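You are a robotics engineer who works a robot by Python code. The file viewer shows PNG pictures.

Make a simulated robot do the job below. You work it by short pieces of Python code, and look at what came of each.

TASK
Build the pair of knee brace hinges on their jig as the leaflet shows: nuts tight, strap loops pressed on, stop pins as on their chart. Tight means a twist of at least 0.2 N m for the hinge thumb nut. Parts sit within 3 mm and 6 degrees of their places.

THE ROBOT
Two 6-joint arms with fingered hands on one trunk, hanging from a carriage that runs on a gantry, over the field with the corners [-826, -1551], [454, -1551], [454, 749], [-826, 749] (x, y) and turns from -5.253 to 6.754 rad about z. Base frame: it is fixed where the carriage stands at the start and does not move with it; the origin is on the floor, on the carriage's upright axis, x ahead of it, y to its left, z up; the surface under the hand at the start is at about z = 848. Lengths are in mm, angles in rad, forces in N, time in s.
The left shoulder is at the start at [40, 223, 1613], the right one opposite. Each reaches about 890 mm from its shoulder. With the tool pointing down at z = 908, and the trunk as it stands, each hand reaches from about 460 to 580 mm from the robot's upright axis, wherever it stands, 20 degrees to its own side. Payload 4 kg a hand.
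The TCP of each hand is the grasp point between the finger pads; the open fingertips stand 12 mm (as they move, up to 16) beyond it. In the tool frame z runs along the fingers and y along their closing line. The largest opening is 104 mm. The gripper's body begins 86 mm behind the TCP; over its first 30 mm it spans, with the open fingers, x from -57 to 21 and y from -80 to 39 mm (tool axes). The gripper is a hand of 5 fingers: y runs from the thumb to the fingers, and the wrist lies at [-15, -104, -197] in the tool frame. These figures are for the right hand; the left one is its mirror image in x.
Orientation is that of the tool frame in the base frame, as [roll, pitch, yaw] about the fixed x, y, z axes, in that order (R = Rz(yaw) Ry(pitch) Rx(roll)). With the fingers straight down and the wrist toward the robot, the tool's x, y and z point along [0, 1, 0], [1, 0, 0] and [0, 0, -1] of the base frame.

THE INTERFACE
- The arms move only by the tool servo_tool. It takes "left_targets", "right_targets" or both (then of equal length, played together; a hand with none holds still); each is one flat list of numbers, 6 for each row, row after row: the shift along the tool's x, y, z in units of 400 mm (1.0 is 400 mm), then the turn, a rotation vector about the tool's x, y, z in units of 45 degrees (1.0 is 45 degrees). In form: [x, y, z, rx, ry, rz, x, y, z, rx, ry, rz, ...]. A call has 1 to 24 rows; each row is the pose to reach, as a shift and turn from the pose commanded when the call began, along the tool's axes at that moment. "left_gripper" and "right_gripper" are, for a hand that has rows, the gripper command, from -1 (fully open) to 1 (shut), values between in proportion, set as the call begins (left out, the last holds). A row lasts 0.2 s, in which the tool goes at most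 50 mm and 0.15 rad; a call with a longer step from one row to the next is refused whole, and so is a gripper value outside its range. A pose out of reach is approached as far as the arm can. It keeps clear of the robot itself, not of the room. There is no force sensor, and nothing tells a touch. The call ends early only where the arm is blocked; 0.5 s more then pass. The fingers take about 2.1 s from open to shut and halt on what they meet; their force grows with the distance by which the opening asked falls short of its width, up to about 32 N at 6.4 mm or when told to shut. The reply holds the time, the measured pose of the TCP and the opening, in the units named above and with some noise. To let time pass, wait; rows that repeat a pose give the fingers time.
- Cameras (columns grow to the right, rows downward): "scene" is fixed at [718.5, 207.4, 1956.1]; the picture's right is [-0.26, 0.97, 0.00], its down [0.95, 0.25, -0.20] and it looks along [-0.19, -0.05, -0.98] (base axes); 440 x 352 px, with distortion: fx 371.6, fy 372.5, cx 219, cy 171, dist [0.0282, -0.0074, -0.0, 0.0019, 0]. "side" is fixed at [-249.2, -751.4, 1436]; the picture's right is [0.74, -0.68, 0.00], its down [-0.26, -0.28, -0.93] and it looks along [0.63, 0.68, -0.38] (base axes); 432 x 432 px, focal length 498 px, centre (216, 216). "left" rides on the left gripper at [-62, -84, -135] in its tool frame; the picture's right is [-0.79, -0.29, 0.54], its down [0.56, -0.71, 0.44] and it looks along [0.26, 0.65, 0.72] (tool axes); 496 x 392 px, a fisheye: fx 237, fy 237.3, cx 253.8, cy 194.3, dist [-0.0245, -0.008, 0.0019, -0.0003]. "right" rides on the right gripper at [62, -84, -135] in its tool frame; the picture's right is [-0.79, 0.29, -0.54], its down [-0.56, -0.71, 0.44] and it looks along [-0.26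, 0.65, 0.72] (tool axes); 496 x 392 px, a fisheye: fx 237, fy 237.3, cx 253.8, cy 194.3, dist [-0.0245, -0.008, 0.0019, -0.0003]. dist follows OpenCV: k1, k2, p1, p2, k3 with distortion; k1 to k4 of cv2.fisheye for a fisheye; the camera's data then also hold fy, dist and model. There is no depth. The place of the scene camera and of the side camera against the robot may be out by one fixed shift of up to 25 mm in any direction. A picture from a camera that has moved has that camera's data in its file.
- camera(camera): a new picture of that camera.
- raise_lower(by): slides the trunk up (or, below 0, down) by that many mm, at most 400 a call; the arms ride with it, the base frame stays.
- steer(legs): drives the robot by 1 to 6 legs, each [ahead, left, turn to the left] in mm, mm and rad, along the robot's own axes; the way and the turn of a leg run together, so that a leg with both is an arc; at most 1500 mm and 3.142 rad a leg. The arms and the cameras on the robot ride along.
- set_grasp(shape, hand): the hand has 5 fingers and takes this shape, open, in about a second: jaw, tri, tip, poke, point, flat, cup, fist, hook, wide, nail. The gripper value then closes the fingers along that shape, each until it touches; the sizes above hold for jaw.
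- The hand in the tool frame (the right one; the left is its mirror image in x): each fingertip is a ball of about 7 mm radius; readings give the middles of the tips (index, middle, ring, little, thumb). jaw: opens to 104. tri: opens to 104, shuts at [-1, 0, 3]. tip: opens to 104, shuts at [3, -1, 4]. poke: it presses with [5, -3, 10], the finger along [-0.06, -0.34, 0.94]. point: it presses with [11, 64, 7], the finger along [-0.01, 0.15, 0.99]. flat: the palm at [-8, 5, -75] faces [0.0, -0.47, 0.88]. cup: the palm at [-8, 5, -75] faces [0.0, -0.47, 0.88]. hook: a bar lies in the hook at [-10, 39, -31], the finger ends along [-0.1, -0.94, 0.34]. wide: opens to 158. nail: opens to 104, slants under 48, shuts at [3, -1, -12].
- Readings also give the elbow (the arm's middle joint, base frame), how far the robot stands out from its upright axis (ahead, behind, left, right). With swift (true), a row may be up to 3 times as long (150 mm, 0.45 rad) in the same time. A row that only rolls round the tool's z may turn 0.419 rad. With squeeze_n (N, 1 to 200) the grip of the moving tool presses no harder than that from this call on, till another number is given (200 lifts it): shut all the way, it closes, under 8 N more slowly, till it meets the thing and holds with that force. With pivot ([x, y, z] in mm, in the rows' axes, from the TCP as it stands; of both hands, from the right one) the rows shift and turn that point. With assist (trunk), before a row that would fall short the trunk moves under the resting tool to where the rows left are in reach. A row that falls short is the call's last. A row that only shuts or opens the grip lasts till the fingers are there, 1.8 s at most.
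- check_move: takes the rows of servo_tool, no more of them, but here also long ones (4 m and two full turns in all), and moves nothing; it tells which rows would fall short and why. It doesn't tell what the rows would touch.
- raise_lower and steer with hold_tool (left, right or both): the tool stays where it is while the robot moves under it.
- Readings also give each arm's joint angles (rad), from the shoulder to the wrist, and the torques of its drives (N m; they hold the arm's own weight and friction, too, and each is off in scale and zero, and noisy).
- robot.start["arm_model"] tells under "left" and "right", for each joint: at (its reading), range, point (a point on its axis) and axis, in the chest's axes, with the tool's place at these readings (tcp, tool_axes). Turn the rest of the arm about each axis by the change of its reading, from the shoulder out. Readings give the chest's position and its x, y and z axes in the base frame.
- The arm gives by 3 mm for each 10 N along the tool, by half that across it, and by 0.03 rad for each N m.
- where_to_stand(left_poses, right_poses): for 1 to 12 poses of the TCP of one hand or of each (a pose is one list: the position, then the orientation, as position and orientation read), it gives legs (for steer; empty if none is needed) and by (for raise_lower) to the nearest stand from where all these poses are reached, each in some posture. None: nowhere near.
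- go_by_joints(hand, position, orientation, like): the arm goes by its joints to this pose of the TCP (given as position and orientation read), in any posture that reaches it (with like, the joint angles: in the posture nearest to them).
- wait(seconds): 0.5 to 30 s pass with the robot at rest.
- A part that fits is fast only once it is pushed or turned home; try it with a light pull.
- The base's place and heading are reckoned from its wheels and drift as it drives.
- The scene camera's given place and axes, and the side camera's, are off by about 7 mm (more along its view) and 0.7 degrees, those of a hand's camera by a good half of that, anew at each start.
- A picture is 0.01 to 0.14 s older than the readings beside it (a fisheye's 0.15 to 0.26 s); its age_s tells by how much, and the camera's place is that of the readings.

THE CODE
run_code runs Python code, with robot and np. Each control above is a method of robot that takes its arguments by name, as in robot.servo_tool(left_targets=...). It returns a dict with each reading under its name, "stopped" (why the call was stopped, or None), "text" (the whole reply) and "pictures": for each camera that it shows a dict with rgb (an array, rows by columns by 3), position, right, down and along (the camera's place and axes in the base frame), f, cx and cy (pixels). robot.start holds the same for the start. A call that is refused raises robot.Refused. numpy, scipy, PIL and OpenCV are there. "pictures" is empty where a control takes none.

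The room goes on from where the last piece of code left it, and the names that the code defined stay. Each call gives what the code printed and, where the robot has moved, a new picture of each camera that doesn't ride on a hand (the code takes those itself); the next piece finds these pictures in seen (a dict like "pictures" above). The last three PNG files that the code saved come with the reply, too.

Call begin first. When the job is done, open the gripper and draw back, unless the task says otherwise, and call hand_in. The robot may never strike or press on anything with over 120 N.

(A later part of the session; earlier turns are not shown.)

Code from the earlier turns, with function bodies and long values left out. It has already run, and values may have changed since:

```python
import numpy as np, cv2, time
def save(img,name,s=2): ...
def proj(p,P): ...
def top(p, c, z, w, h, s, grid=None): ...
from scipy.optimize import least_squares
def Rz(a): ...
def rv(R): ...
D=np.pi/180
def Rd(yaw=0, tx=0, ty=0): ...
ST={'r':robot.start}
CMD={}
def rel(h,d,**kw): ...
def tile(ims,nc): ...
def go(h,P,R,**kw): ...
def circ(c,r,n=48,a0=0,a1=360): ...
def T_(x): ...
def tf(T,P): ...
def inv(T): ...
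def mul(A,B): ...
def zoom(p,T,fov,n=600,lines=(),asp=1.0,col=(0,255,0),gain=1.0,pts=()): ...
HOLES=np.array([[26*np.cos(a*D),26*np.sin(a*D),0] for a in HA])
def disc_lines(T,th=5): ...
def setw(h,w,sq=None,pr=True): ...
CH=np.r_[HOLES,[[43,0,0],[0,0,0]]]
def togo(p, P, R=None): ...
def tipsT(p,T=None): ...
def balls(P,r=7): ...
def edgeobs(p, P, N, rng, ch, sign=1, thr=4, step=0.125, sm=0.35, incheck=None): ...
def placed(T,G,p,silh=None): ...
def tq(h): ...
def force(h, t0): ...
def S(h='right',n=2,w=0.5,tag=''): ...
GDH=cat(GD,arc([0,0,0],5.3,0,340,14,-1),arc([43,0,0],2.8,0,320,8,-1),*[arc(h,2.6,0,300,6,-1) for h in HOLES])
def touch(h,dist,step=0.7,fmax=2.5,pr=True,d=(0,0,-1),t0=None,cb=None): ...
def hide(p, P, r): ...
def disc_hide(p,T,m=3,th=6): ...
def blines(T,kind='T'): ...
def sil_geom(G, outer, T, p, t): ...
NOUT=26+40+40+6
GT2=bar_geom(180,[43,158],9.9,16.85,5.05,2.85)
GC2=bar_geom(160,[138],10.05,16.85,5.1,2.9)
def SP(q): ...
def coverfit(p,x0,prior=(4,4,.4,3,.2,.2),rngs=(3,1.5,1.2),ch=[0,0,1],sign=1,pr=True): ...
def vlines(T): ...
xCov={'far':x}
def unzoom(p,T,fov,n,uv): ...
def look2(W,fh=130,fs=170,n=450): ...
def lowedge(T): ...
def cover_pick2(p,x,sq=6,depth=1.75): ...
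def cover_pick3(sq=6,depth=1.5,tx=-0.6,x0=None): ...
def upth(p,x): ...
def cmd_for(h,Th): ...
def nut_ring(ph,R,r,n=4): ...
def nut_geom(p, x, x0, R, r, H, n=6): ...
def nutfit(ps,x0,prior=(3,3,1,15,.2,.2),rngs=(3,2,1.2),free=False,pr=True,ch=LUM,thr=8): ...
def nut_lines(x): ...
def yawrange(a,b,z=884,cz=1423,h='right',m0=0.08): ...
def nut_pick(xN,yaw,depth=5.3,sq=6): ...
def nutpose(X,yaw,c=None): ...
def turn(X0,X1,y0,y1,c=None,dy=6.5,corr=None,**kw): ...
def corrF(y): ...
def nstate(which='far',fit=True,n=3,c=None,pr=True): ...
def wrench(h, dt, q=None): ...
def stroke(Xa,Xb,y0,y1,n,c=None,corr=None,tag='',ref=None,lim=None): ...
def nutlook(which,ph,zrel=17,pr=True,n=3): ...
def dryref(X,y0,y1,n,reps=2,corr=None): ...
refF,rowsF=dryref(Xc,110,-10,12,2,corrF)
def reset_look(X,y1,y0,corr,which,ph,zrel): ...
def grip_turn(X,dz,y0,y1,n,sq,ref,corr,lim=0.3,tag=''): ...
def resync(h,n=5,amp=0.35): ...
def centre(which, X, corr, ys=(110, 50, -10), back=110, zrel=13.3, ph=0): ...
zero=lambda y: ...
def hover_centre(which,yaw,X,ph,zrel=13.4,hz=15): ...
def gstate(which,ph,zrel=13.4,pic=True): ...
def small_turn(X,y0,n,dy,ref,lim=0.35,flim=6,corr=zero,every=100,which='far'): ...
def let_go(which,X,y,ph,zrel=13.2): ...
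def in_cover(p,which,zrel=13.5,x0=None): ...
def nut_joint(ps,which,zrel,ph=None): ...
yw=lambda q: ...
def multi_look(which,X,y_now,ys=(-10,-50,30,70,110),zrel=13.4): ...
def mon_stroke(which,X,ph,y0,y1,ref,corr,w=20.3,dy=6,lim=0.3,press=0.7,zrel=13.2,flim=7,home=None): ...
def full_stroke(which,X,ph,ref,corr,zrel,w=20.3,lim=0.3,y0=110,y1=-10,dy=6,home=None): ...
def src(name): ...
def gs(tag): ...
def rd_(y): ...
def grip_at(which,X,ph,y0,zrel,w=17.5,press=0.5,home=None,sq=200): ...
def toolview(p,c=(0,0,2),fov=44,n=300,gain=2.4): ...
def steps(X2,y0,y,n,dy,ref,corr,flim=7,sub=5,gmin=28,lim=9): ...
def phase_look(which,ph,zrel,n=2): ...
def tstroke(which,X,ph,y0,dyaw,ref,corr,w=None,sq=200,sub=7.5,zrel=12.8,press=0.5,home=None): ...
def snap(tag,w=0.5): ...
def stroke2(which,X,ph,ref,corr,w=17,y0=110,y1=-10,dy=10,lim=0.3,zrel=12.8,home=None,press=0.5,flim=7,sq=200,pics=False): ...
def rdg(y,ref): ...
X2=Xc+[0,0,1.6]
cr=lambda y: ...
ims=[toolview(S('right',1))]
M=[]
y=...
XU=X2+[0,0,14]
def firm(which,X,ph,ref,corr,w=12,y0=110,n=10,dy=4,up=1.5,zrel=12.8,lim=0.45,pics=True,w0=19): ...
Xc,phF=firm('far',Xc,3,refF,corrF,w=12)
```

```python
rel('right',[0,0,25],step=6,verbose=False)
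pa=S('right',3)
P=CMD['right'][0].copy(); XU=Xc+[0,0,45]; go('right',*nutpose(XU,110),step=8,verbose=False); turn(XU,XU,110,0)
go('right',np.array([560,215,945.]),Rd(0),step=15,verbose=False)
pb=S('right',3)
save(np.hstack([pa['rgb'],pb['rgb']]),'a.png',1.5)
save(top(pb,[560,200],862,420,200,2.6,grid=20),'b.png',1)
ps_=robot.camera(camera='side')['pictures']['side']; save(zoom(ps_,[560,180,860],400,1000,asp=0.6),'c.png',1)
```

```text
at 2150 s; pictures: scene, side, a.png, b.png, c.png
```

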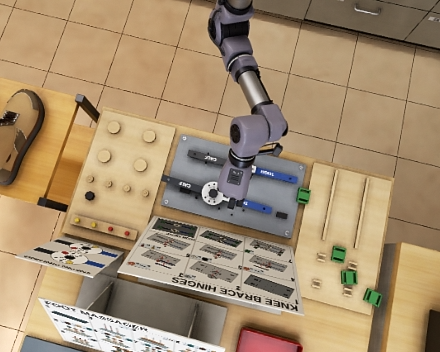

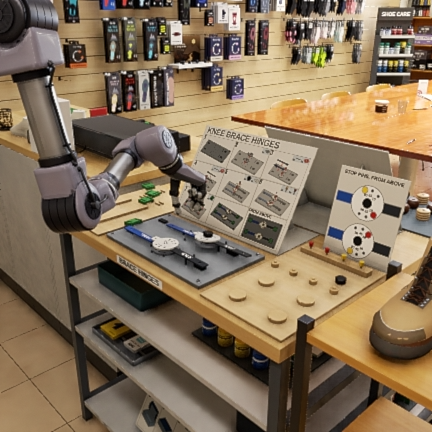

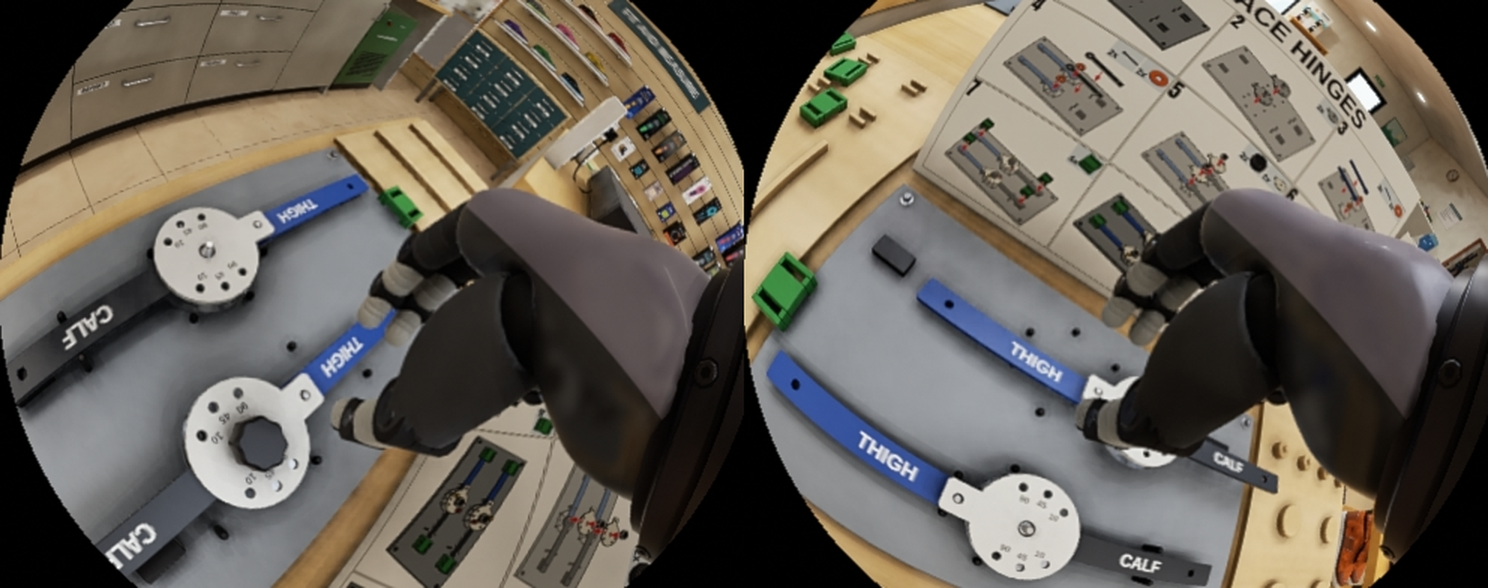

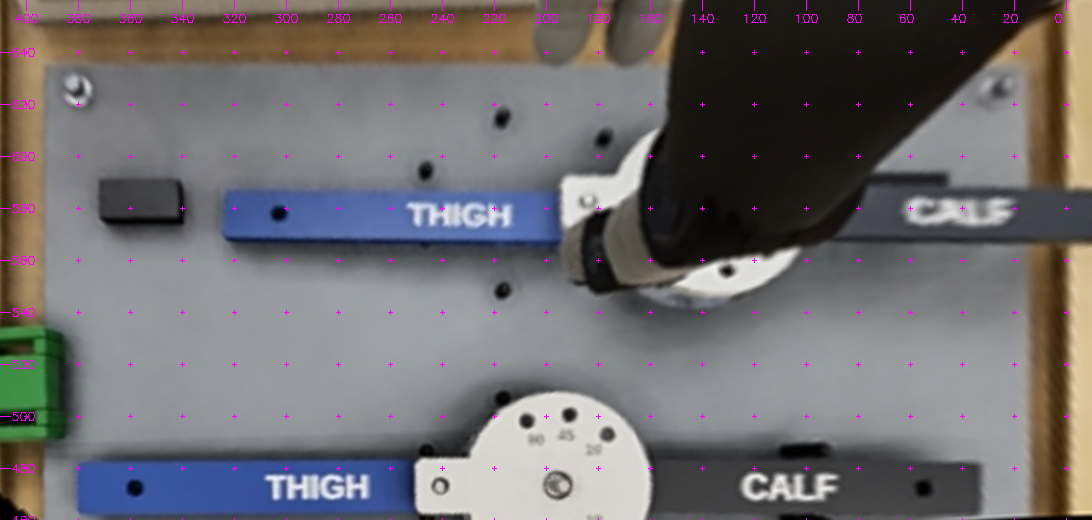

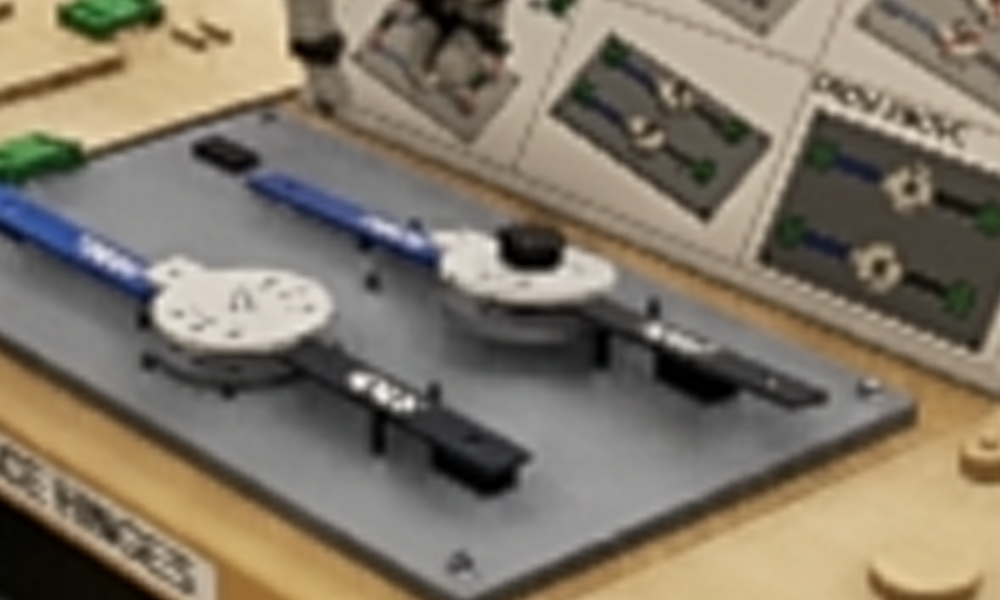

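```python
for n in ['coverfit','disc_lines','vlines','in_cover','barfit','barfit2','blines','base_now','nutfit','coarse','T_','grasp_pose']: src(n)
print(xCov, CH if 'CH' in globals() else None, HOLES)
```

```text
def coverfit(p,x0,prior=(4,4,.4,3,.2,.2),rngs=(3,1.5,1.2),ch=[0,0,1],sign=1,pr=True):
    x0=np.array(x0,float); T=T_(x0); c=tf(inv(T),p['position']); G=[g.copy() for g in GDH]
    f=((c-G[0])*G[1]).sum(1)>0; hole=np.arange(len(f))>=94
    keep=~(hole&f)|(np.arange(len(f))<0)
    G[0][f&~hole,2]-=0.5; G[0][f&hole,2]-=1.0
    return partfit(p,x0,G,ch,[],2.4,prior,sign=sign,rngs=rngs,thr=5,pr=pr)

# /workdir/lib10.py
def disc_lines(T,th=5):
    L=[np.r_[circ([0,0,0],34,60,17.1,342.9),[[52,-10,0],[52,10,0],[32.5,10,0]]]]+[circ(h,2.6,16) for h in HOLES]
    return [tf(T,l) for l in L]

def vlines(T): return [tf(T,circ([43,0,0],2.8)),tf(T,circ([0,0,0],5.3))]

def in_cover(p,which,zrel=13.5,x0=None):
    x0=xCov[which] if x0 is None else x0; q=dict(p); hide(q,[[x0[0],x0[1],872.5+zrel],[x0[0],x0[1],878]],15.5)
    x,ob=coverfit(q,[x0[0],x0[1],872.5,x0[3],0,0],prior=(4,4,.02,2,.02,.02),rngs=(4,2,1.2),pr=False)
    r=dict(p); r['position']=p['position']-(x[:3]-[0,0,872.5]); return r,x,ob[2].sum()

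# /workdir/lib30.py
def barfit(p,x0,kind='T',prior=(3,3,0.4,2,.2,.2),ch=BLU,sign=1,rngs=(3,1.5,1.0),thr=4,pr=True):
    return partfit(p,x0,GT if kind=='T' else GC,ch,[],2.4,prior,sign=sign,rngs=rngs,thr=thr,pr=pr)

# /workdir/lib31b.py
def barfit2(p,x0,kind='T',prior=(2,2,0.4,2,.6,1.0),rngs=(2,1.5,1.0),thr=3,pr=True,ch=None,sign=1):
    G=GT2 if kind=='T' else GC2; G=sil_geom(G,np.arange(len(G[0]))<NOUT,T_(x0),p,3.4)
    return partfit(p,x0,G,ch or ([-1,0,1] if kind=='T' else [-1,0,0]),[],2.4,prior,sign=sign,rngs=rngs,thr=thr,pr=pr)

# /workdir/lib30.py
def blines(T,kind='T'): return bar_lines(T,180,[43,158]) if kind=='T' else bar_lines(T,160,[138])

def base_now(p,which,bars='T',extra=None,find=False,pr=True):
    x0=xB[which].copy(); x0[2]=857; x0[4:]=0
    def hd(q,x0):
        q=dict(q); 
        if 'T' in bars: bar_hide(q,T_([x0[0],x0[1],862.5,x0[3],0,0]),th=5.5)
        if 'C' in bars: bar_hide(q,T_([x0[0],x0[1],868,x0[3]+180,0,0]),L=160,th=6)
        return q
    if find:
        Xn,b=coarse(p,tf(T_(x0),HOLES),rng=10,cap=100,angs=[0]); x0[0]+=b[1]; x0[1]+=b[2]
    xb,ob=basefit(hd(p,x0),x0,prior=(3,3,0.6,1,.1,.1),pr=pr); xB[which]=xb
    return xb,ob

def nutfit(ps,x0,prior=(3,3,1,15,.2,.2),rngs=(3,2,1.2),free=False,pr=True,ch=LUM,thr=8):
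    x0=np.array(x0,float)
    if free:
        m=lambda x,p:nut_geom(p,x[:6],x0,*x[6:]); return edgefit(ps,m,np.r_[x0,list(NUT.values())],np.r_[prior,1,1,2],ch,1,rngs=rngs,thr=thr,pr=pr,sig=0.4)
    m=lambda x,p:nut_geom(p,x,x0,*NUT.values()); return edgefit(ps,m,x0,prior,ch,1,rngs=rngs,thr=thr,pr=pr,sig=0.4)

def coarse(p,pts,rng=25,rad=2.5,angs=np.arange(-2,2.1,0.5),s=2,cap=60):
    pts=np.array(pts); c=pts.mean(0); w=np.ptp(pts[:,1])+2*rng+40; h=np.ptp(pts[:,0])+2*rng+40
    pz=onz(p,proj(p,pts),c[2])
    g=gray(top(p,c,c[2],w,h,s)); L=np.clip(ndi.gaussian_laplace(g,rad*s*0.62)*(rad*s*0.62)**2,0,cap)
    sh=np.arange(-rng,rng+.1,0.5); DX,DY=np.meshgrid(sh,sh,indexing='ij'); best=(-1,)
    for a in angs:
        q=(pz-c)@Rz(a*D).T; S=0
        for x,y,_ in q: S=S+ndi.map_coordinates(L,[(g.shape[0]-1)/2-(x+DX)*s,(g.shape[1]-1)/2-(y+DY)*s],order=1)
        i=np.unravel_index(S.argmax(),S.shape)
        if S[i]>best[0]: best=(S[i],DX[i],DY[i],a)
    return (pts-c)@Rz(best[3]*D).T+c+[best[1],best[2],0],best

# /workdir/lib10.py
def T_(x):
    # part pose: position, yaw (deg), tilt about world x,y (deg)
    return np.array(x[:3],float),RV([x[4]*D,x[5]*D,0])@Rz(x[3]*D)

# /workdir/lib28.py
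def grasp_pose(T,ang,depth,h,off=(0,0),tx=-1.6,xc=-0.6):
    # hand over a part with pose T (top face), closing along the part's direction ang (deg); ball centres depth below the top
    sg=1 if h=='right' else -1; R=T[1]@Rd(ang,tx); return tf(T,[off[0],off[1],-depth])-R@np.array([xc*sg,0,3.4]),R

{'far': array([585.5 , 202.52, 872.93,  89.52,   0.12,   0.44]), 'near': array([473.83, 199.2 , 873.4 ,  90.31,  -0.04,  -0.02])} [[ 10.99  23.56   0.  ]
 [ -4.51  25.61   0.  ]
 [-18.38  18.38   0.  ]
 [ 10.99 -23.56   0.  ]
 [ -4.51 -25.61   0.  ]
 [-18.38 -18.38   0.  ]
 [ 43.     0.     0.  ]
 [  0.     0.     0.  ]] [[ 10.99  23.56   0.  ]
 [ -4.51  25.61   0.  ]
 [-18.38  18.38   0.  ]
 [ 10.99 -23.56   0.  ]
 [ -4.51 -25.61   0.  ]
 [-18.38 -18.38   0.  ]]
at 2150 s; pictures: none, as the robot has not moved
```

```python
Xh=np.array([580,143,925.]); go('right',*nutpose(Xh,0),step=15,verbose=False); ph_=[S('right',3)]
turn(Xh,Xh,0,-50); ph_.append(S('right',3)); turn(Xh,Xh,-50,55); ph_.append(S('right',3)); turn(Xh,Xh,55,100); ph_.append(S('right',3))
save(tile([zoom(q,[580,150,865],190,600,gain=1.4,asp=0.75) for q in ph_],2),'a.png',1)
```

```text
at 2161 s; pictures: scene, side, a.png
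```

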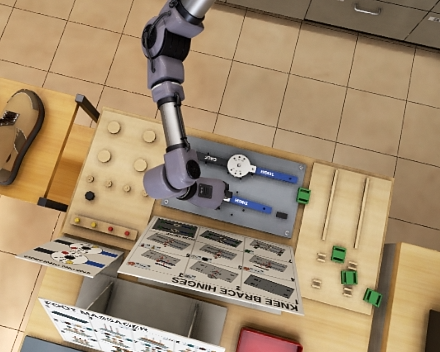

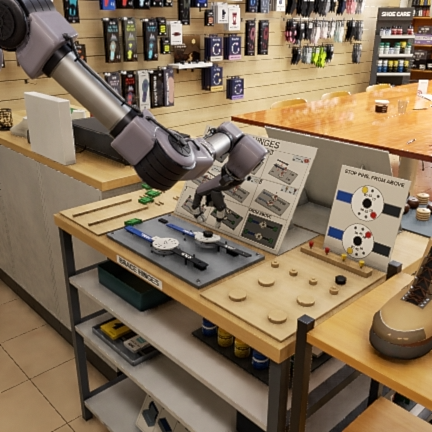

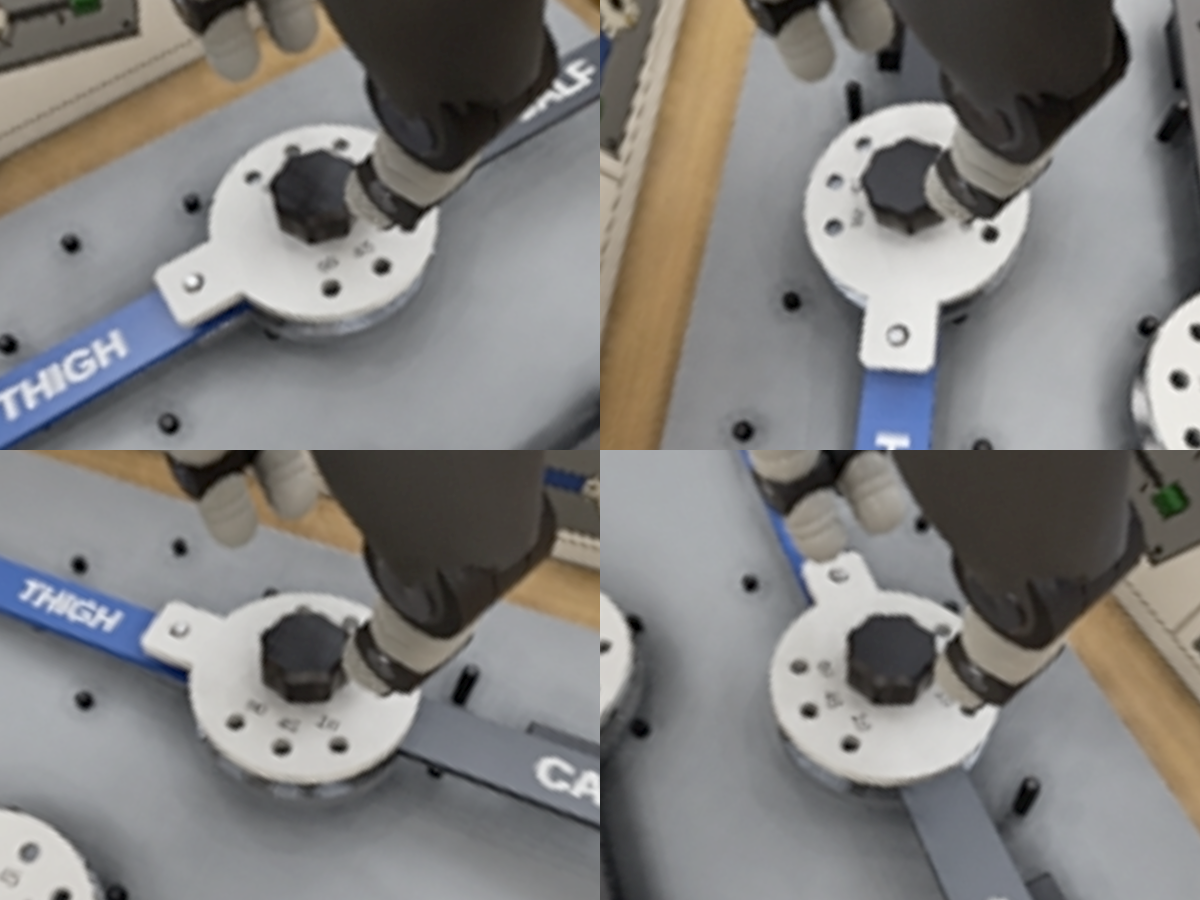

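```python
for n in ['partfit','edgefit','unzoom','hide','onz']: src(n)
def unz(p,T,fov,n,uv,z,asp=1.0):
    o=np.asarray(p['position']); T=np.asarray(T,float); d=T-o; L=np.linalg.norm(d); d/=L
    ex=np.cross(d,[0,0,1.]); ex/=np.linalg.norm(ex); ey=np.cross(d,ex); s=n/fov
    Q=T+ex*(uv[0]-(n-1)/2)/s+ey*(uv[1]-(n*asp-1)/2)/s; v=Q-o; return o,v/np.linalg.norm(v)
def tri3(rays):
    A=sum(np.eye(3)-np.outer(d,d) for o,d in rays); b=sum((np.eye(3)-np.outer(d,d))@o for o,d in rays); X=np.linalg.solve(A,b)
    return X,[round(float(np.linalg.norm(np.cross(X-o,d))),1) for o,d in rays]
obs={'tab':[(193,282),(298,334),(179,178),(239,123)],'n90':[(331,288),(390,233),(235,271),(199,217)],'n45':[(382,266),None,(282,296),(209,260)],'n10':[None,None,(339,294),(250,294)],'f90':[(253,177),(234,227),None,None],'f45':[(292,150),(235,181),None,None]}
for k,v in obs.items(): print(k,*tri3([unz(q,[580,150,865],190,600,u,0,0.75) for q,u in zip(ph_,v) if u]))
```

```text
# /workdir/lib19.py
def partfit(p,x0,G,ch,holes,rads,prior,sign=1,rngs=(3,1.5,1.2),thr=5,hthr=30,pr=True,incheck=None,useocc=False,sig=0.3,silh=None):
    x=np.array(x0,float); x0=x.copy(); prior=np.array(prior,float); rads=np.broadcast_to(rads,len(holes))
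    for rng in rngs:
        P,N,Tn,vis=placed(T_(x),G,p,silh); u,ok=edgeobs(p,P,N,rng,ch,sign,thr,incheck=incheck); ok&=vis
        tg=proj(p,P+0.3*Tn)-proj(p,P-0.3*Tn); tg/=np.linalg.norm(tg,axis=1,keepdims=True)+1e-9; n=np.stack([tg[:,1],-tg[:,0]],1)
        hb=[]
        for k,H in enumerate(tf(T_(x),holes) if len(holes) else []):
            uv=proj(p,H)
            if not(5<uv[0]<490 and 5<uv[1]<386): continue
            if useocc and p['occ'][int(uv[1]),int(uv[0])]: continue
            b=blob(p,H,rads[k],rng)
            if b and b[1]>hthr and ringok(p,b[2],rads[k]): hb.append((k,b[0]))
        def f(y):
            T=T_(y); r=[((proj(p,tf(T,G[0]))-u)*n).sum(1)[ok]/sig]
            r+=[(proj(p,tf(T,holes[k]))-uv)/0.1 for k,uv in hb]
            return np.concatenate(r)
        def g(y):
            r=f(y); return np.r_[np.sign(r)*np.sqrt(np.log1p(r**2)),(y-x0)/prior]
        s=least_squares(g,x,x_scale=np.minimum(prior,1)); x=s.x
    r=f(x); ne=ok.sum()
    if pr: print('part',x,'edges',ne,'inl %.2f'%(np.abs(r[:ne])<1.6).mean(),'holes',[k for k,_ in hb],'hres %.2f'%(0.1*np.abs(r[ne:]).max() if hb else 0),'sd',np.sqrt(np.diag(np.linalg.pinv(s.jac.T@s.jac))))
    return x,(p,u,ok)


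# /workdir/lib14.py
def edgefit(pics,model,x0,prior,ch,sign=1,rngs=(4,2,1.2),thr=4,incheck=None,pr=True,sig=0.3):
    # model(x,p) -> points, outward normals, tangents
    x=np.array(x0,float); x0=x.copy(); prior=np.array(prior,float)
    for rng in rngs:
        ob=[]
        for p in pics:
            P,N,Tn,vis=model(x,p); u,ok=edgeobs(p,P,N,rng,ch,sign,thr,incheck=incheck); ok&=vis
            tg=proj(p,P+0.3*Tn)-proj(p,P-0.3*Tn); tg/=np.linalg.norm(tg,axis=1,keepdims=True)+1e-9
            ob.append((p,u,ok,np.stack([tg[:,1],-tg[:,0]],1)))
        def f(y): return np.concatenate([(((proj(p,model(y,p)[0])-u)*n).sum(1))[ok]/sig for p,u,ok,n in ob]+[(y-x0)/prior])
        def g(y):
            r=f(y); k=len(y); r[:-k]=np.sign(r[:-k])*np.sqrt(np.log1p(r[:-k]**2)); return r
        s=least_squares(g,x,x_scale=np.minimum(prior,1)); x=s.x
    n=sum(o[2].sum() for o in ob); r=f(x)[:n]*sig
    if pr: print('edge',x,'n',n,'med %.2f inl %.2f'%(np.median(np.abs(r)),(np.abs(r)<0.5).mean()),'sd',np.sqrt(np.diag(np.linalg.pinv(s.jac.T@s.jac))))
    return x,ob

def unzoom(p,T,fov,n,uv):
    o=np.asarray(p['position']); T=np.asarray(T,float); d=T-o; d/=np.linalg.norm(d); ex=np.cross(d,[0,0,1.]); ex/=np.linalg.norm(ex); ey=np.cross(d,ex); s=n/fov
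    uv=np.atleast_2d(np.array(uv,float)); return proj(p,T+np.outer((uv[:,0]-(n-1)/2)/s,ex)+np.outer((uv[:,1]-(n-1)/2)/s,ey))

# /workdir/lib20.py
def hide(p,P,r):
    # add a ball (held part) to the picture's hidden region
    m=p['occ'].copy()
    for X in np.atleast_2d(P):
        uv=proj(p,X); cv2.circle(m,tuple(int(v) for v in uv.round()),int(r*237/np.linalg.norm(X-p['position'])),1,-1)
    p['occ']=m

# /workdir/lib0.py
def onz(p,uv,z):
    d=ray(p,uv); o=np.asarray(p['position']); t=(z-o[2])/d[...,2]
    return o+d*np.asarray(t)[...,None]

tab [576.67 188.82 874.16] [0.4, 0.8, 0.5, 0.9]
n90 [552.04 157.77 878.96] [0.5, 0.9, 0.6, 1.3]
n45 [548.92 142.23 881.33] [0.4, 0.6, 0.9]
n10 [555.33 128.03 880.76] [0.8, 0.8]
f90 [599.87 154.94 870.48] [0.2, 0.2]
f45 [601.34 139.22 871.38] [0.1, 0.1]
at 2161 s; pictures: none, as the robot has not moved
```

```python
def hingelook(p,x0,prior=(3,3,2,2,3,3),pr=True,rngs=(3,1.5,1.2)):
    T=T_(x0); q=dict(p); hide(q,tf(T,[[0,0,12.8],[0,0,5.5]]),15.5)
    x,ob=coverfit(q,x0,prior=prior,rngs=rngs,pr=pr); return x
xs=[hingelook(q,[576.2,145.8,876.3,88.5,-3.0,10.3]) for q in ph_]
xH=np.mean(xs,0); print(xH)
def hlines(x):
    T=T_(x); return disc_lines(T)+vlines(T)[:1]+[tf(T,circ([0,0,12.8],13))]+blines(mul(T,(np.array([0,0,-9.7]),np.eye(3))))+blines(mul(T,(np.array([0,0,-4.2]),Rz(np.pi))),'C')
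save(tile([zoom(q,[580,150,865],260,600,lines=hlines(x_),gain=1.4,asp=0.75) for q,x_ in zip(ph_,xs)],2),'a.png',1)
```

```text
part [574.67 145.83 878.07  87.71  -2.56   8.78] edges 106 inl 0.82 holes [] hres 0.00 sd [0.13 0.08 0.29 0.16 0.29 0.25]
part [575.9  146.64 877.51  87.88  -2.61   8.04] edges 106 inl 0.87 holes [] hres 0.00 sd [0.06 0.16 0.36 0.11 0.33 0.43]
part [574.27 146.02 877.31  87.65  -3.22   8.76] edges 84 inl 0.80 holes [] hres 0.00 sd [0.18 0.11 0.44 0.17 0.32 0.29]
part [573.53 144.99 877.44  87.79  -3.77   8.15] edges 88 inl 0.75 holes [] hres 0.00 sd [0.08 0.2  0.41 0.16 0.32 0.35]
[574.59 145.87 877.58  87.76  -3.04   8.43]
at 2161 s; pictures: a.png
```

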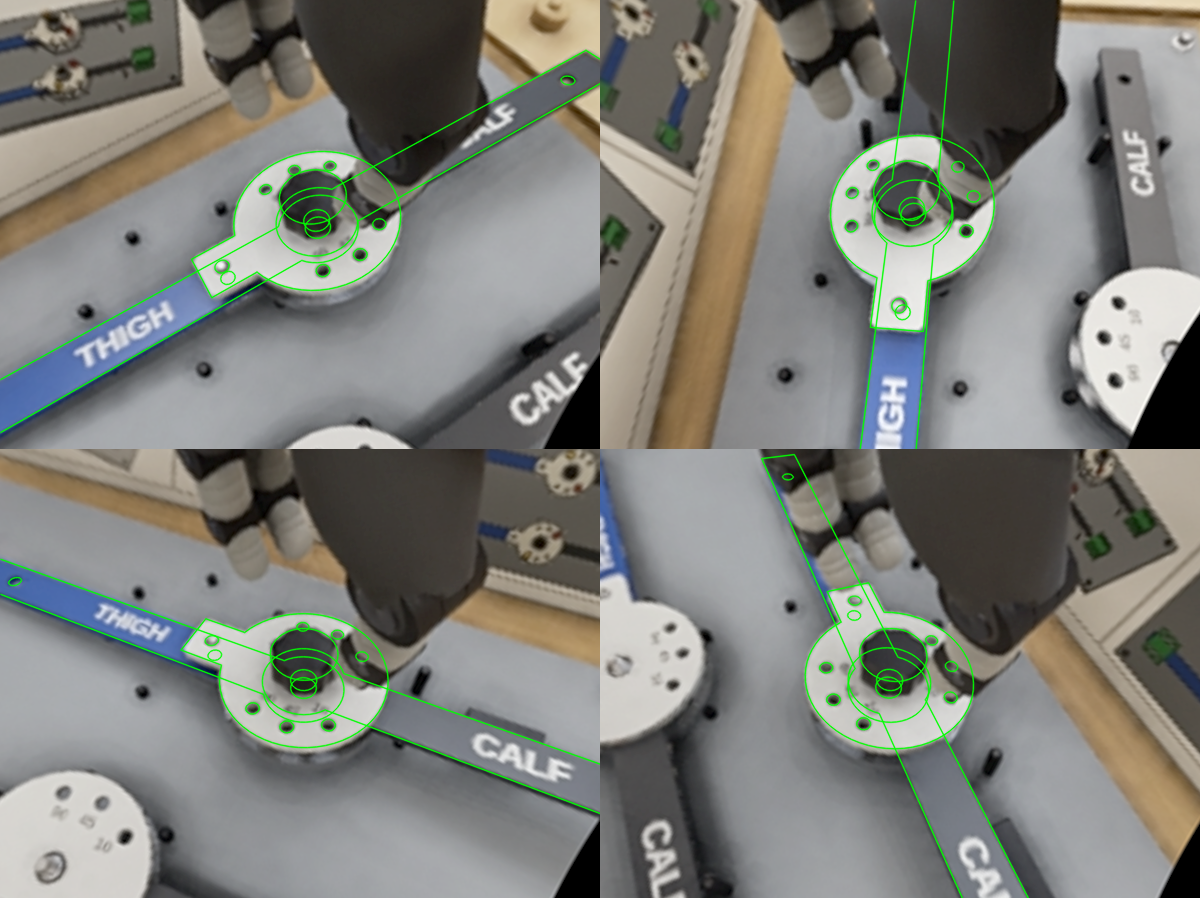

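```python
import subprocess
print(subprocess.run("grep -n -i -E 'pin|nest|jig' /workdir/lib*.py | cut -c1-260 | head -50",shell=True,capture_output=True,text=True).stdout)
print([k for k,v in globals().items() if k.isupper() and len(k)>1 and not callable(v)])
for n in ['blob','placed','planeview','edgeobs']: src(n)
```

```text
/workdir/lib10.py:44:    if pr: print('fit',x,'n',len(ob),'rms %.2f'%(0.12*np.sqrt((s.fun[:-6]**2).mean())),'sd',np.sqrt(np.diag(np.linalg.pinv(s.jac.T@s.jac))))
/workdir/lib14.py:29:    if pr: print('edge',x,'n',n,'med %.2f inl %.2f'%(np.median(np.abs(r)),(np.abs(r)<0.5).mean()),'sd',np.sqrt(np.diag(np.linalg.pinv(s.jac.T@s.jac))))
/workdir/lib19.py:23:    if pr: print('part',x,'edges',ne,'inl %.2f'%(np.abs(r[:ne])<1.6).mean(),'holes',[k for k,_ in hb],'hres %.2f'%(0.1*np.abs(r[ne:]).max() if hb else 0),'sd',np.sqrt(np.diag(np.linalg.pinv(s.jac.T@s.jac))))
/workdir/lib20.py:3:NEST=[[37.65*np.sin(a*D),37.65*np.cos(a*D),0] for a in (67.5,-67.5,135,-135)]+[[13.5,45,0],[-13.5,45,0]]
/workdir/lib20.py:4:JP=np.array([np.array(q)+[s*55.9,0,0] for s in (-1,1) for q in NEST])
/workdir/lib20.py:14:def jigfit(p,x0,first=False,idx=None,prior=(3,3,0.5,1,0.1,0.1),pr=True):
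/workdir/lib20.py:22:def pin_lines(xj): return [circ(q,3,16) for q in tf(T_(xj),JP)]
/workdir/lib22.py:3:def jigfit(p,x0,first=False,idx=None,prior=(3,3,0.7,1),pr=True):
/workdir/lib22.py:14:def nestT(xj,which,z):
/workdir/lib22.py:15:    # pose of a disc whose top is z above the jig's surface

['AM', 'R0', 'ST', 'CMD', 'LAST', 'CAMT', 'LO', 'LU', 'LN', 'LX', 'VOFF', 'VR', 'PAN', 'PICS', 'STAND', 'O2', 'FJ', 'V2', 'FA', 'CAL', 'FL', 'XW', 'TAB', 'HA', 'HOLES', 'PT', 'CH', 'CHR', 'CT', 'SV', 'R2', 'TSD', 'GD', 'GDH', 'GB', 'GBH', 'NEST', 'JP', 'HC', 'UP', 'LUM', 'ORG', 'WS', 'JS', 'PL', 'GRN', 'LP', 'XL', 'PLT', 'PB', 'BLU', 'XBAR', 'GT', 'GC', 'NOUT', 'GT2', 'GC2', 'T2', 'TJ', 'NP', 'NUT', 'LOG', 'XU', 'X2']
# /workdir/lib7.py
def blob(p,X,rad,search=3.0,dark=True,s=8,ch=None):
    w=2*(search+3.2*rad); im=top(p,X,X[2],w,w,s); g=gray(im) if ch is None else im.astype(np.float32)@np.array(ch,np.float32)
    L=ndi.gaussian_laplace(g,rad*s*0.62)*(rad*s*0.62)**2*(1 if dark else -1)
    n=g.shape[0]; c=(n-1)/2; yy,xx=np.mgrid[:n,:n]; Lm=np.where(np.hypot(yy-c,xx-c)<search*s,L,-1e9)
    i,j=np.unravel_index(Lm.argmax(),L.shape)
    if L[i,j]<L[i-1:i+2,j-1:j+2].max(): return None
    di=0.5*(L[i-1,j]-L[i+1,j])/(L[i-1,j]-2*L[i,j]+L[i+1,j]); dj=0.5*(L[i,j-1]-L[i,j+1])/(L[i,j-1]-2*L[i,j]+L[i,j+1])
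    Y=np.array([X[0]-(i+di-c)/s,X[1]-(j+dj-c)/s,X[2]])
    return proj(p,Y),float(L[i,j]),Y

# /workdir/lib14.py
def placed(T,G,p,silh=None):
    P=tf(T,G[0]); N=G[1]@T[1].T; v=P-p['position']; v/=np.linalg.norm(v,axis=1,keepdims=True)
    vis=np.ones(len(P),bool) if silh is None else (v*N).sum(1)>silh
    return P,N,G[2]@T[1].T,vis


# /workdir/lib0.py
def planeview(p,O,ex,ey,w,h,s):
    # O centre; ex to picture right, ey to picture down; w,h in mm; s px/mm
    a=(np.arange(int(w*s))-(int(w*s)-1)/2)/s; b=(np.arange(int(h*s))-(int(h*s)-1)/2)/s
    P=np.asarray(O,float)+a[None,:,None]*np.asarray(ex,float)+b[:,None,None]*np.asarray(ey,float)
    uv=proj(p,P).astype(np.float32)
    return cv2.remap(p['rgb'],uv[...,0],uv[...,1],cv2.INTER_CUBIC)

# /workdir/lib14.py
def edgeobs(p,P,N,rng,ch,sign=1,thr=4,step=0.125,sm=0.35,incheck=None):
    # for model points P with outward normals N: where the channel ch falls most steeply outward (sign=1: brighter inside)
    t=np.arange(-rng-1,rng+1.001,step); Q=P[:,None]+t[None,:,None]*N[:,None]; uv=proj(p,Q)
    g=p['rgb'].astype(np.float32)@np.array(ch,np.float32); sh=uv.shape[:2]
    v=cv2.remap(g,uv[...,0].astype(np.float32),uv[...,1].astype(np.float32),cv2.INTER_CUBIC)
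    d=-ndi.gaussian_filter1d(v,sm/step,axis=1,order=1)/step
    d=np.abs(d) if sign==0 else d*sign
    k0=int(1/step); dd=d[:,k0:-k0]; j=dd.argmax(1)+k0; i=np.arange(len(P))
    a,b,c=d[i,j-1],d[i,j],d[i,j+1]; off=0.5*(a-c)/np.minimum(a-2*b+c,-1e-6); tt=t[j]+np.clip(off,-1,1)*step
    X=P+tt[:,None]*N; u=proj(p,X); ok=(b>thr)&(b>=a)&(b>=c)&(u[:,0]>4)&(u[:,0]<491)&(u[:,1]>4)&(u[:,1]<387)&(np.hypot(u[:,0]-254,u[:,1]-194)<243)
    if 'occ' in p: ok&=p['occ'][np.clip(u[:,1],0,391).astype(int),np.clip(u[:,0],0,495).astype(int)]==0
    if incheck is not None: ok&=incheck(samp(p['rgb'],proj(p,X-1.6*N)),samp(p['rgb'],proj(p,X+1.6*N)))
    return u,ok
at 2161 s; pictures: none, as the robot has not moved
```

```python
def over_hinge(x,h,ang=0):
    T=T_(x); R=T[1]@Rd(ang,-1.3); return tf(T,[0,0,13.7+h])-R@np.array([-1.3,-0.3,0]),R
resync('right')
P,R=over_hinge(xH,30); go('right',P,R,step=8,verbose=False)
for h in (17,15,14):
    p=S('right',3); xH=hingelook(p,xH,prior=(3,3,1.5,1,.7,.7)); P,R=over_hinge(xH,h); Pc,_=togo(p,P,R); print(Pc-P); go('right',Pc,R,step=5,verbose=False)
p=S('right',3); x=hingelook(p,xH,prior=(3,3,1.5,1,.7,.7)); print('nut top in tool',tf(inv(p['T']),tf(T_(x),[0,0,12.8])))
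save(zoom(p,x[:3],120,700,lines=hlines(x)[:9]+balls(tipsT(p)[[0,1,4]]),gain=1.4),'a.png',1)
```

```text
resync [-0.36 -0.38  0.32] [-0.02 -0.24 -0.11]
part [574.1  146.1  877.78  87.6   -2.72   7.94] edges 94 inl 0.70 holes [] hres 0.00 sd [0.07 0.14 0.4  0.15 0.36 0.35]
[-0.63 -1.66  0.13]
part [573.26 146.18 877.19  87.58  -2.08   7.68] edges 78 inl 0.62 holes [] hres 0.00 sd [0.07 0.18 0.43 0.19 0.42 0.37]
[ 0.66 -1.17 -0.42]
part [574.05 145.18 876.53  87.65  -1.3    7.73] edges 78 inl 0.67 holes [] hres 0.00 sd [0.08 0.21 0.48 0.22 0.42 0.37]
[-0.38 -0.45  1.08]
part [574.22 144.6  877.66  88.89  -1.38   7.98] edges 69 inl 0.75 holes [] hres 0.00 sd [0.07 0.22 0.48 0.2  0.4  0.34]
nut top in tool [-0.55 -0.96 14.47]
at 2169 s; pictures: scene, side, a.png
```

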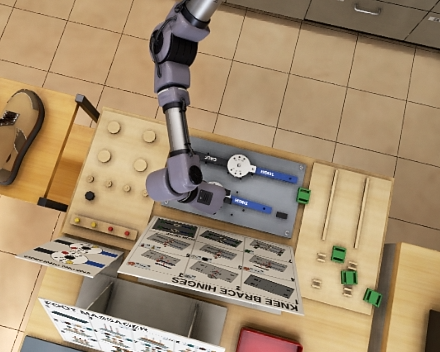

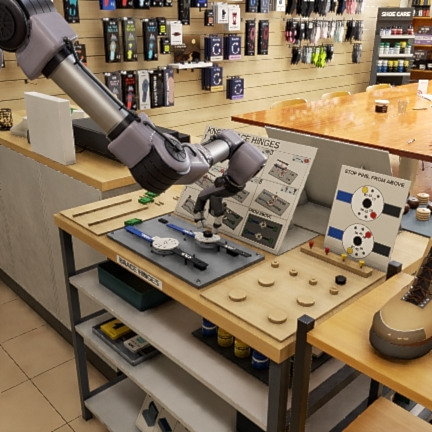

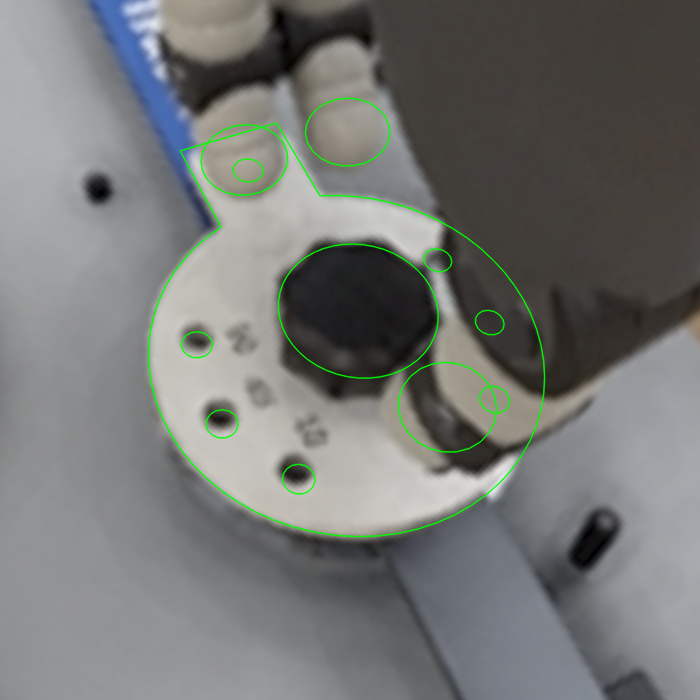

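```python
R=CMD['right'][1]; d=R[:,2]
rel('right',d*10+R[:,0]*0.6,step=3,verbose=False); hit=touch('right',3.6,0.6,2.0,d=d)
if hit: rel('right',-d*1.2,verbose=False)
t0=tq('right')
def gp(tag=''):
    t=np.array(ST['r']['right_fingertips'])[[0,1,4]]; print(tag,'gap %.1f w %.1f'%((t[0,1]+t[1,1])/2-t[2,1],ST['r']['right_width']),t.ravel().round(1).tolist(),'F',force('right',t0).round(1))
setw('right',28,sq=200,pr=False); gp(); setw('right',19.5,pr=False); gp()
p=S('right',3); x=hingelook(p,[574.2,145.8,877.4,87.7,-2.8,8.2],prior=(3,3,1.5,1.5,1.5,1.5)); print('nut top in tool',tf(inv(p['T']),tf(T_(x),[0,0,12.8])))
save(zoom(p,x[:3],200,800,lines=hlines(x),gain=1.4),'a.png',1)
```

```text
touch 894.8:0.3 894.2:0.8 893.6:0.4 893.0:-0.0 892.4:-0.3 891.8:-0.8 F [-0.19  0.21 -0.74] read [574.7 147.  892.2] 
 gap 43.6 w 27.1 [7.0, 20.8, 3.8, -9.8, 21.2, 3.5, 0.6, -22.6, 2.8] F [0.2 0.2 0.2]
 gap 34.6 w 22.9 [6.5, 16.5, 3.6, -10.1, 18.8, 3.3, -0.3, -17.0, 1.4] F [ 0.5  0.5 -1. ]
part [574.12 146.69 877.06  87.1   -0.16   6.57] edges 57 inl 0.68 holes [] hres 0.00 sd [0.09 0.25 0.48 0.26 0.5  0.55]
nut top in tool [-1.21  1.06  1.62]
at 2176 s; pictures: scene, side, a.png
```

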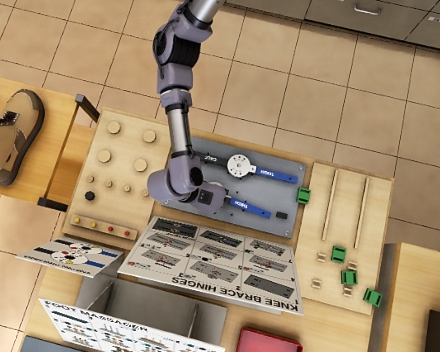

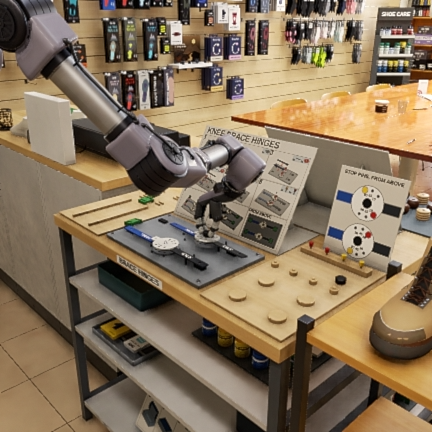

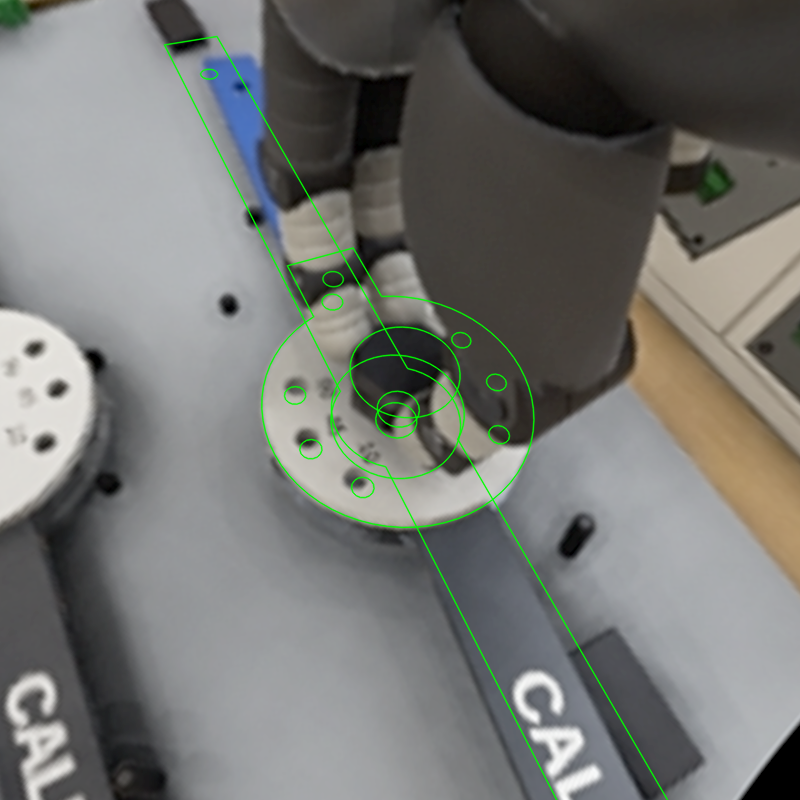

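```python
src('sil_geom'); src('cat')
print(NOUT,len(GT2[0]),GT2[0].min(0),GT2[0].max(0),GC2[0].min(0),GC2[0].max(0))
OT=(np.array([0,0,-9.7]),np.eye(3))
def OC(dl): return (np.array([0,0,-4.2]),Rz(np.pi+dl*D))
def hingefit(p,x0,prior=(3,3,2,3,3,3,1.0),rngs=(5,3,1.5,1.2),pr=True,nut=True,extra=None,sig=0.3):
    x=np.r_[x0,0][:7].astype(float); x0=x.copy(); prior=np.array(prior,float)
    for rng in rngs:
        T=T_(x); q=dict(p); hide(q,tf(T,[[0,0,12.8],[0,0,5.5]]) if nut else tf(T,[[0,0,0]]),15.5 if nut else 7)
        if extra: extra(q)
        c=tf(inv(T),p['position']); G=[g.copy() for g in GDH]; f=((c-G[0])*G[1]).sum(1)>0; hole=np.arange(len(f))>=94; G[0][f&~hole,2]-=0.5; G[0][f&hole,2]-=1.0
        qb=dict(q); disc_hide(qb,T,m=3,th=5); sets=[]
        for k,(Gk,O,qq,ch,thr) in enumerate([(G,None,q,[0,0,1],5),(GT2,OT,qb,[-1,0,1],3),(GC2,OC(x[6]),qb,[-1,0,0],3)]):
            Tk=T if O is None else mul(T,O)
            if k: Gk=sil_geom(Gk,np.arange(len(Gk[0]))<NOUT,Tk,p,3.4)
            P,N,Tn,vis=placed(Tk,Gk,qq); u,ok=edgeobs(qq,P,N,rng*(1 if k else min(1,3/rng)),ch,1,thr)
            tg=proj(p,P+0.3*Tn)-proj(p,P-0.3*Tn); tg/=np.linalg.norm(tg,axis=1,keepdims=True)+1e-9
            sets.append((k,Gk[0],u,ok,np.stack([tg[:,1],-tg[:,0]],1)))
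        def f(y):
            T=T_(y); return [((proj(p,tf([T,mul(T,OT),mul(T,OC(y[6]))][k],G0))-u)*n).sum(1)[ok]/(sig*max(1,rng/1.5)) for k,G0,u,ok,n in sets]
        def g(y):
            r=np.concatenate(f(y)); return np.r_[np.sign(r)*np.sqrt(np.log1p(r**2)),(y-x0)/prior]
        s=least_squares(g,x,x_scale=np.minimum(prior,1)); x=s.x
    r=f(x)
    if pr: print('hinge',x,'n',[len(a) for a in r],'inl',[round(float((np.abs(a)<1.6).mean()),2) for a in r if len(a)],'sd',np.sqrt(np.diag(np.linalg.pinv(s.jac.T@s.jac))))
    return x
def hlines(x):
    T=T_(x); return disc_lines(T)+[tf(T,circ([0,0,12.8],13))]+[l for l in blines(mul(T,OT))+blines(mul(T,OC(x[6] if len(x)>6 else 0)),'C')]
for q in ph_: hingefit(q,[574.6,145.9,877.6,87.8,-3,8.4])
x=hingefit(p,[574.1,146.7,877.5,84.3,-3,8.2]); print('nut top in tool',tf(inv(p['T']),tf(T_(x),[0,0,12.8])))
save(zoom(p,x[:3],220,800,lines=hlines(x),gain=1.4),'a.png',1)
```

```text
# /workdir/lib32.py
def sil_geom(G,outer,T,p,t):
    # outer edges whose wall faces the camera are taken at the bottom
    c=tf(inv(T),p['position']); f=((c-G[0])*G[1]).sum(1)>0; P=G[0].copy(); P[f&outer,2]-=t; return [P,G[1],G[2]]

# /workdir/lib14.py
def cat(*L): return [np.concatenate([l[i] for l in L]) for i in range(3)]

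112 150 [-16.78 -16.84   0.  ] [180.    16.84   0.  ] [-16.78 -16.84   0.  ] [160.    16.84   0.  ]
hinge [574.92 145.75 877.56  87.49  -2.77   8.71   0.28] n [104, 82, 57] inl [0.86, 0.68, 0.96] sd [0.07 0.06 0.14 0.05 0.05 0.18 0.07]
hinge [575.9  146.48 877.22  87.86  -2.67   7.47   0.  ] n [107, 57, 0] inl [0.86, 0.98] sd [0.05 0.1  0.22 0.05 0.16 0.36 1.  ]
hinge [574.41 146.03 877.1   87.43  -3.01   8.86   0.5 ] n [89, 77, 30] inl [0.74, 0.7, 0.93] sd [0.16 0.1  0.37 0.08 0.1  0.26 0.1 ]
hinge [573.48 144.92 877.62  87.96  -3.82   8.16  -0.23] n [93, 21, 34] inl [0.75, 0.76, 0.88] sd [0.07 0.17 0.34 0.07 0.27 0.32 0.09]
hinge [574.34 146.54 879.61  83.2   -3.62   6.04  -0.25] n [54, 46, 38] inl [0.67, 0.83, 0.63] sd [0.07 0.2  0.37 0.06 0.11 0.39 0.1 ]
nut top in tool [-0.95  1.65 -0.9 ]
at 2176 s; pictures: a.png
```

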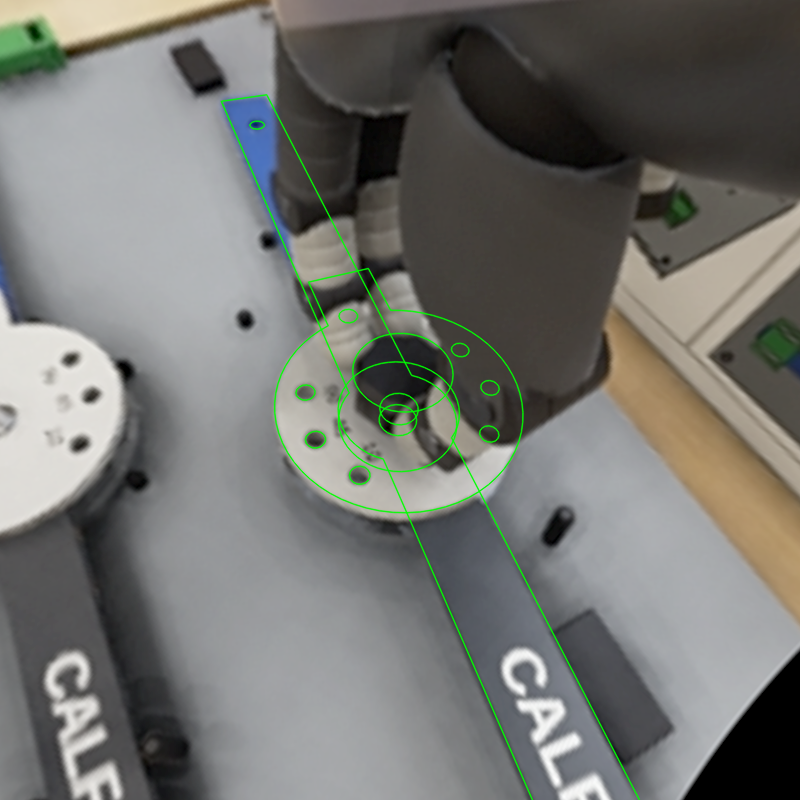

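```python
Th=mul(inv(p['T']),T_(x))
def X6(T):
    a=np.arctan2(T[1][1,0],T[1][0,0]); 
    for k in range(3):
        r=rv(T[1]@Rz(a).T); a+=r[2]
    return np.r_[T[0],a/D,r[0]/D,r[1]/D]
def inhand(Th,dl=0,pr=True,prior=(1.5,1.5,1,3,3,3,1)):
    p=S('right',3); x=hingefit(p,np.r_[X6(mul(p['T'],Th)),dl],prior=prior,pr=pr); Th=mul(inv(p['T']),T_(x)); print('nut top in tool',tf(Th,[0,0,12.8])); return p,x,Th
rel('right',[0,0,7],step=2,verbose=False); gp()
p,x,Th=inhand(Th); ims=[zoom(p,x[:3],220,600,lines=hlines(x),gain=1.4)]
if abs(tf(Th,[0,0,12.8])[2]+0.9)<1.8:
    rel('right',[0,0,10],step=2,verbose=False); gp(); p,x,Th=inhand(Th); ims.append(zoom(p,x[:3],220,600,lines=hlines(x),gain=1.4))
save(tile(ims,2),'a.png',1)
```

```text
gap 34.1 w 21.0 [7.0, 16.1, 3.8, -9.8, 18.4, 3.7, -0.6, -16.9, 3.4] F [ 0.1 -0.2 -1.8]
hinge [573.95 146.64 886.39  81.35  -5.06   1.63  -0.44] n [56, 19, 39] inl [0.59, 0.89, 0.67] sd [0.09 0.16 0.35 0.07 0.14 0.51 0.1 ]
nut top in tool [-0.2   0.97 -0.82]
 gap 34.5 w 20.2 [7.5, 16.9, 3.5, -10.6, 18.3, 4.4, -0.6, -16.9, 3.4] F [ 0.2 -0.  -1.9]
hinge [574.63 145.96 894.96  79.77  -4.18   1.73  -0.17] n [55, 15, 34] inl [0.73, 0.87, 0.76] sd [0.08 0.16 0.41 0.08 0.19 0.5  0.12]
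nut top in tool [-0.96  0.87  1.02]
at 2181 s; pictures: scene, side, a.png
```

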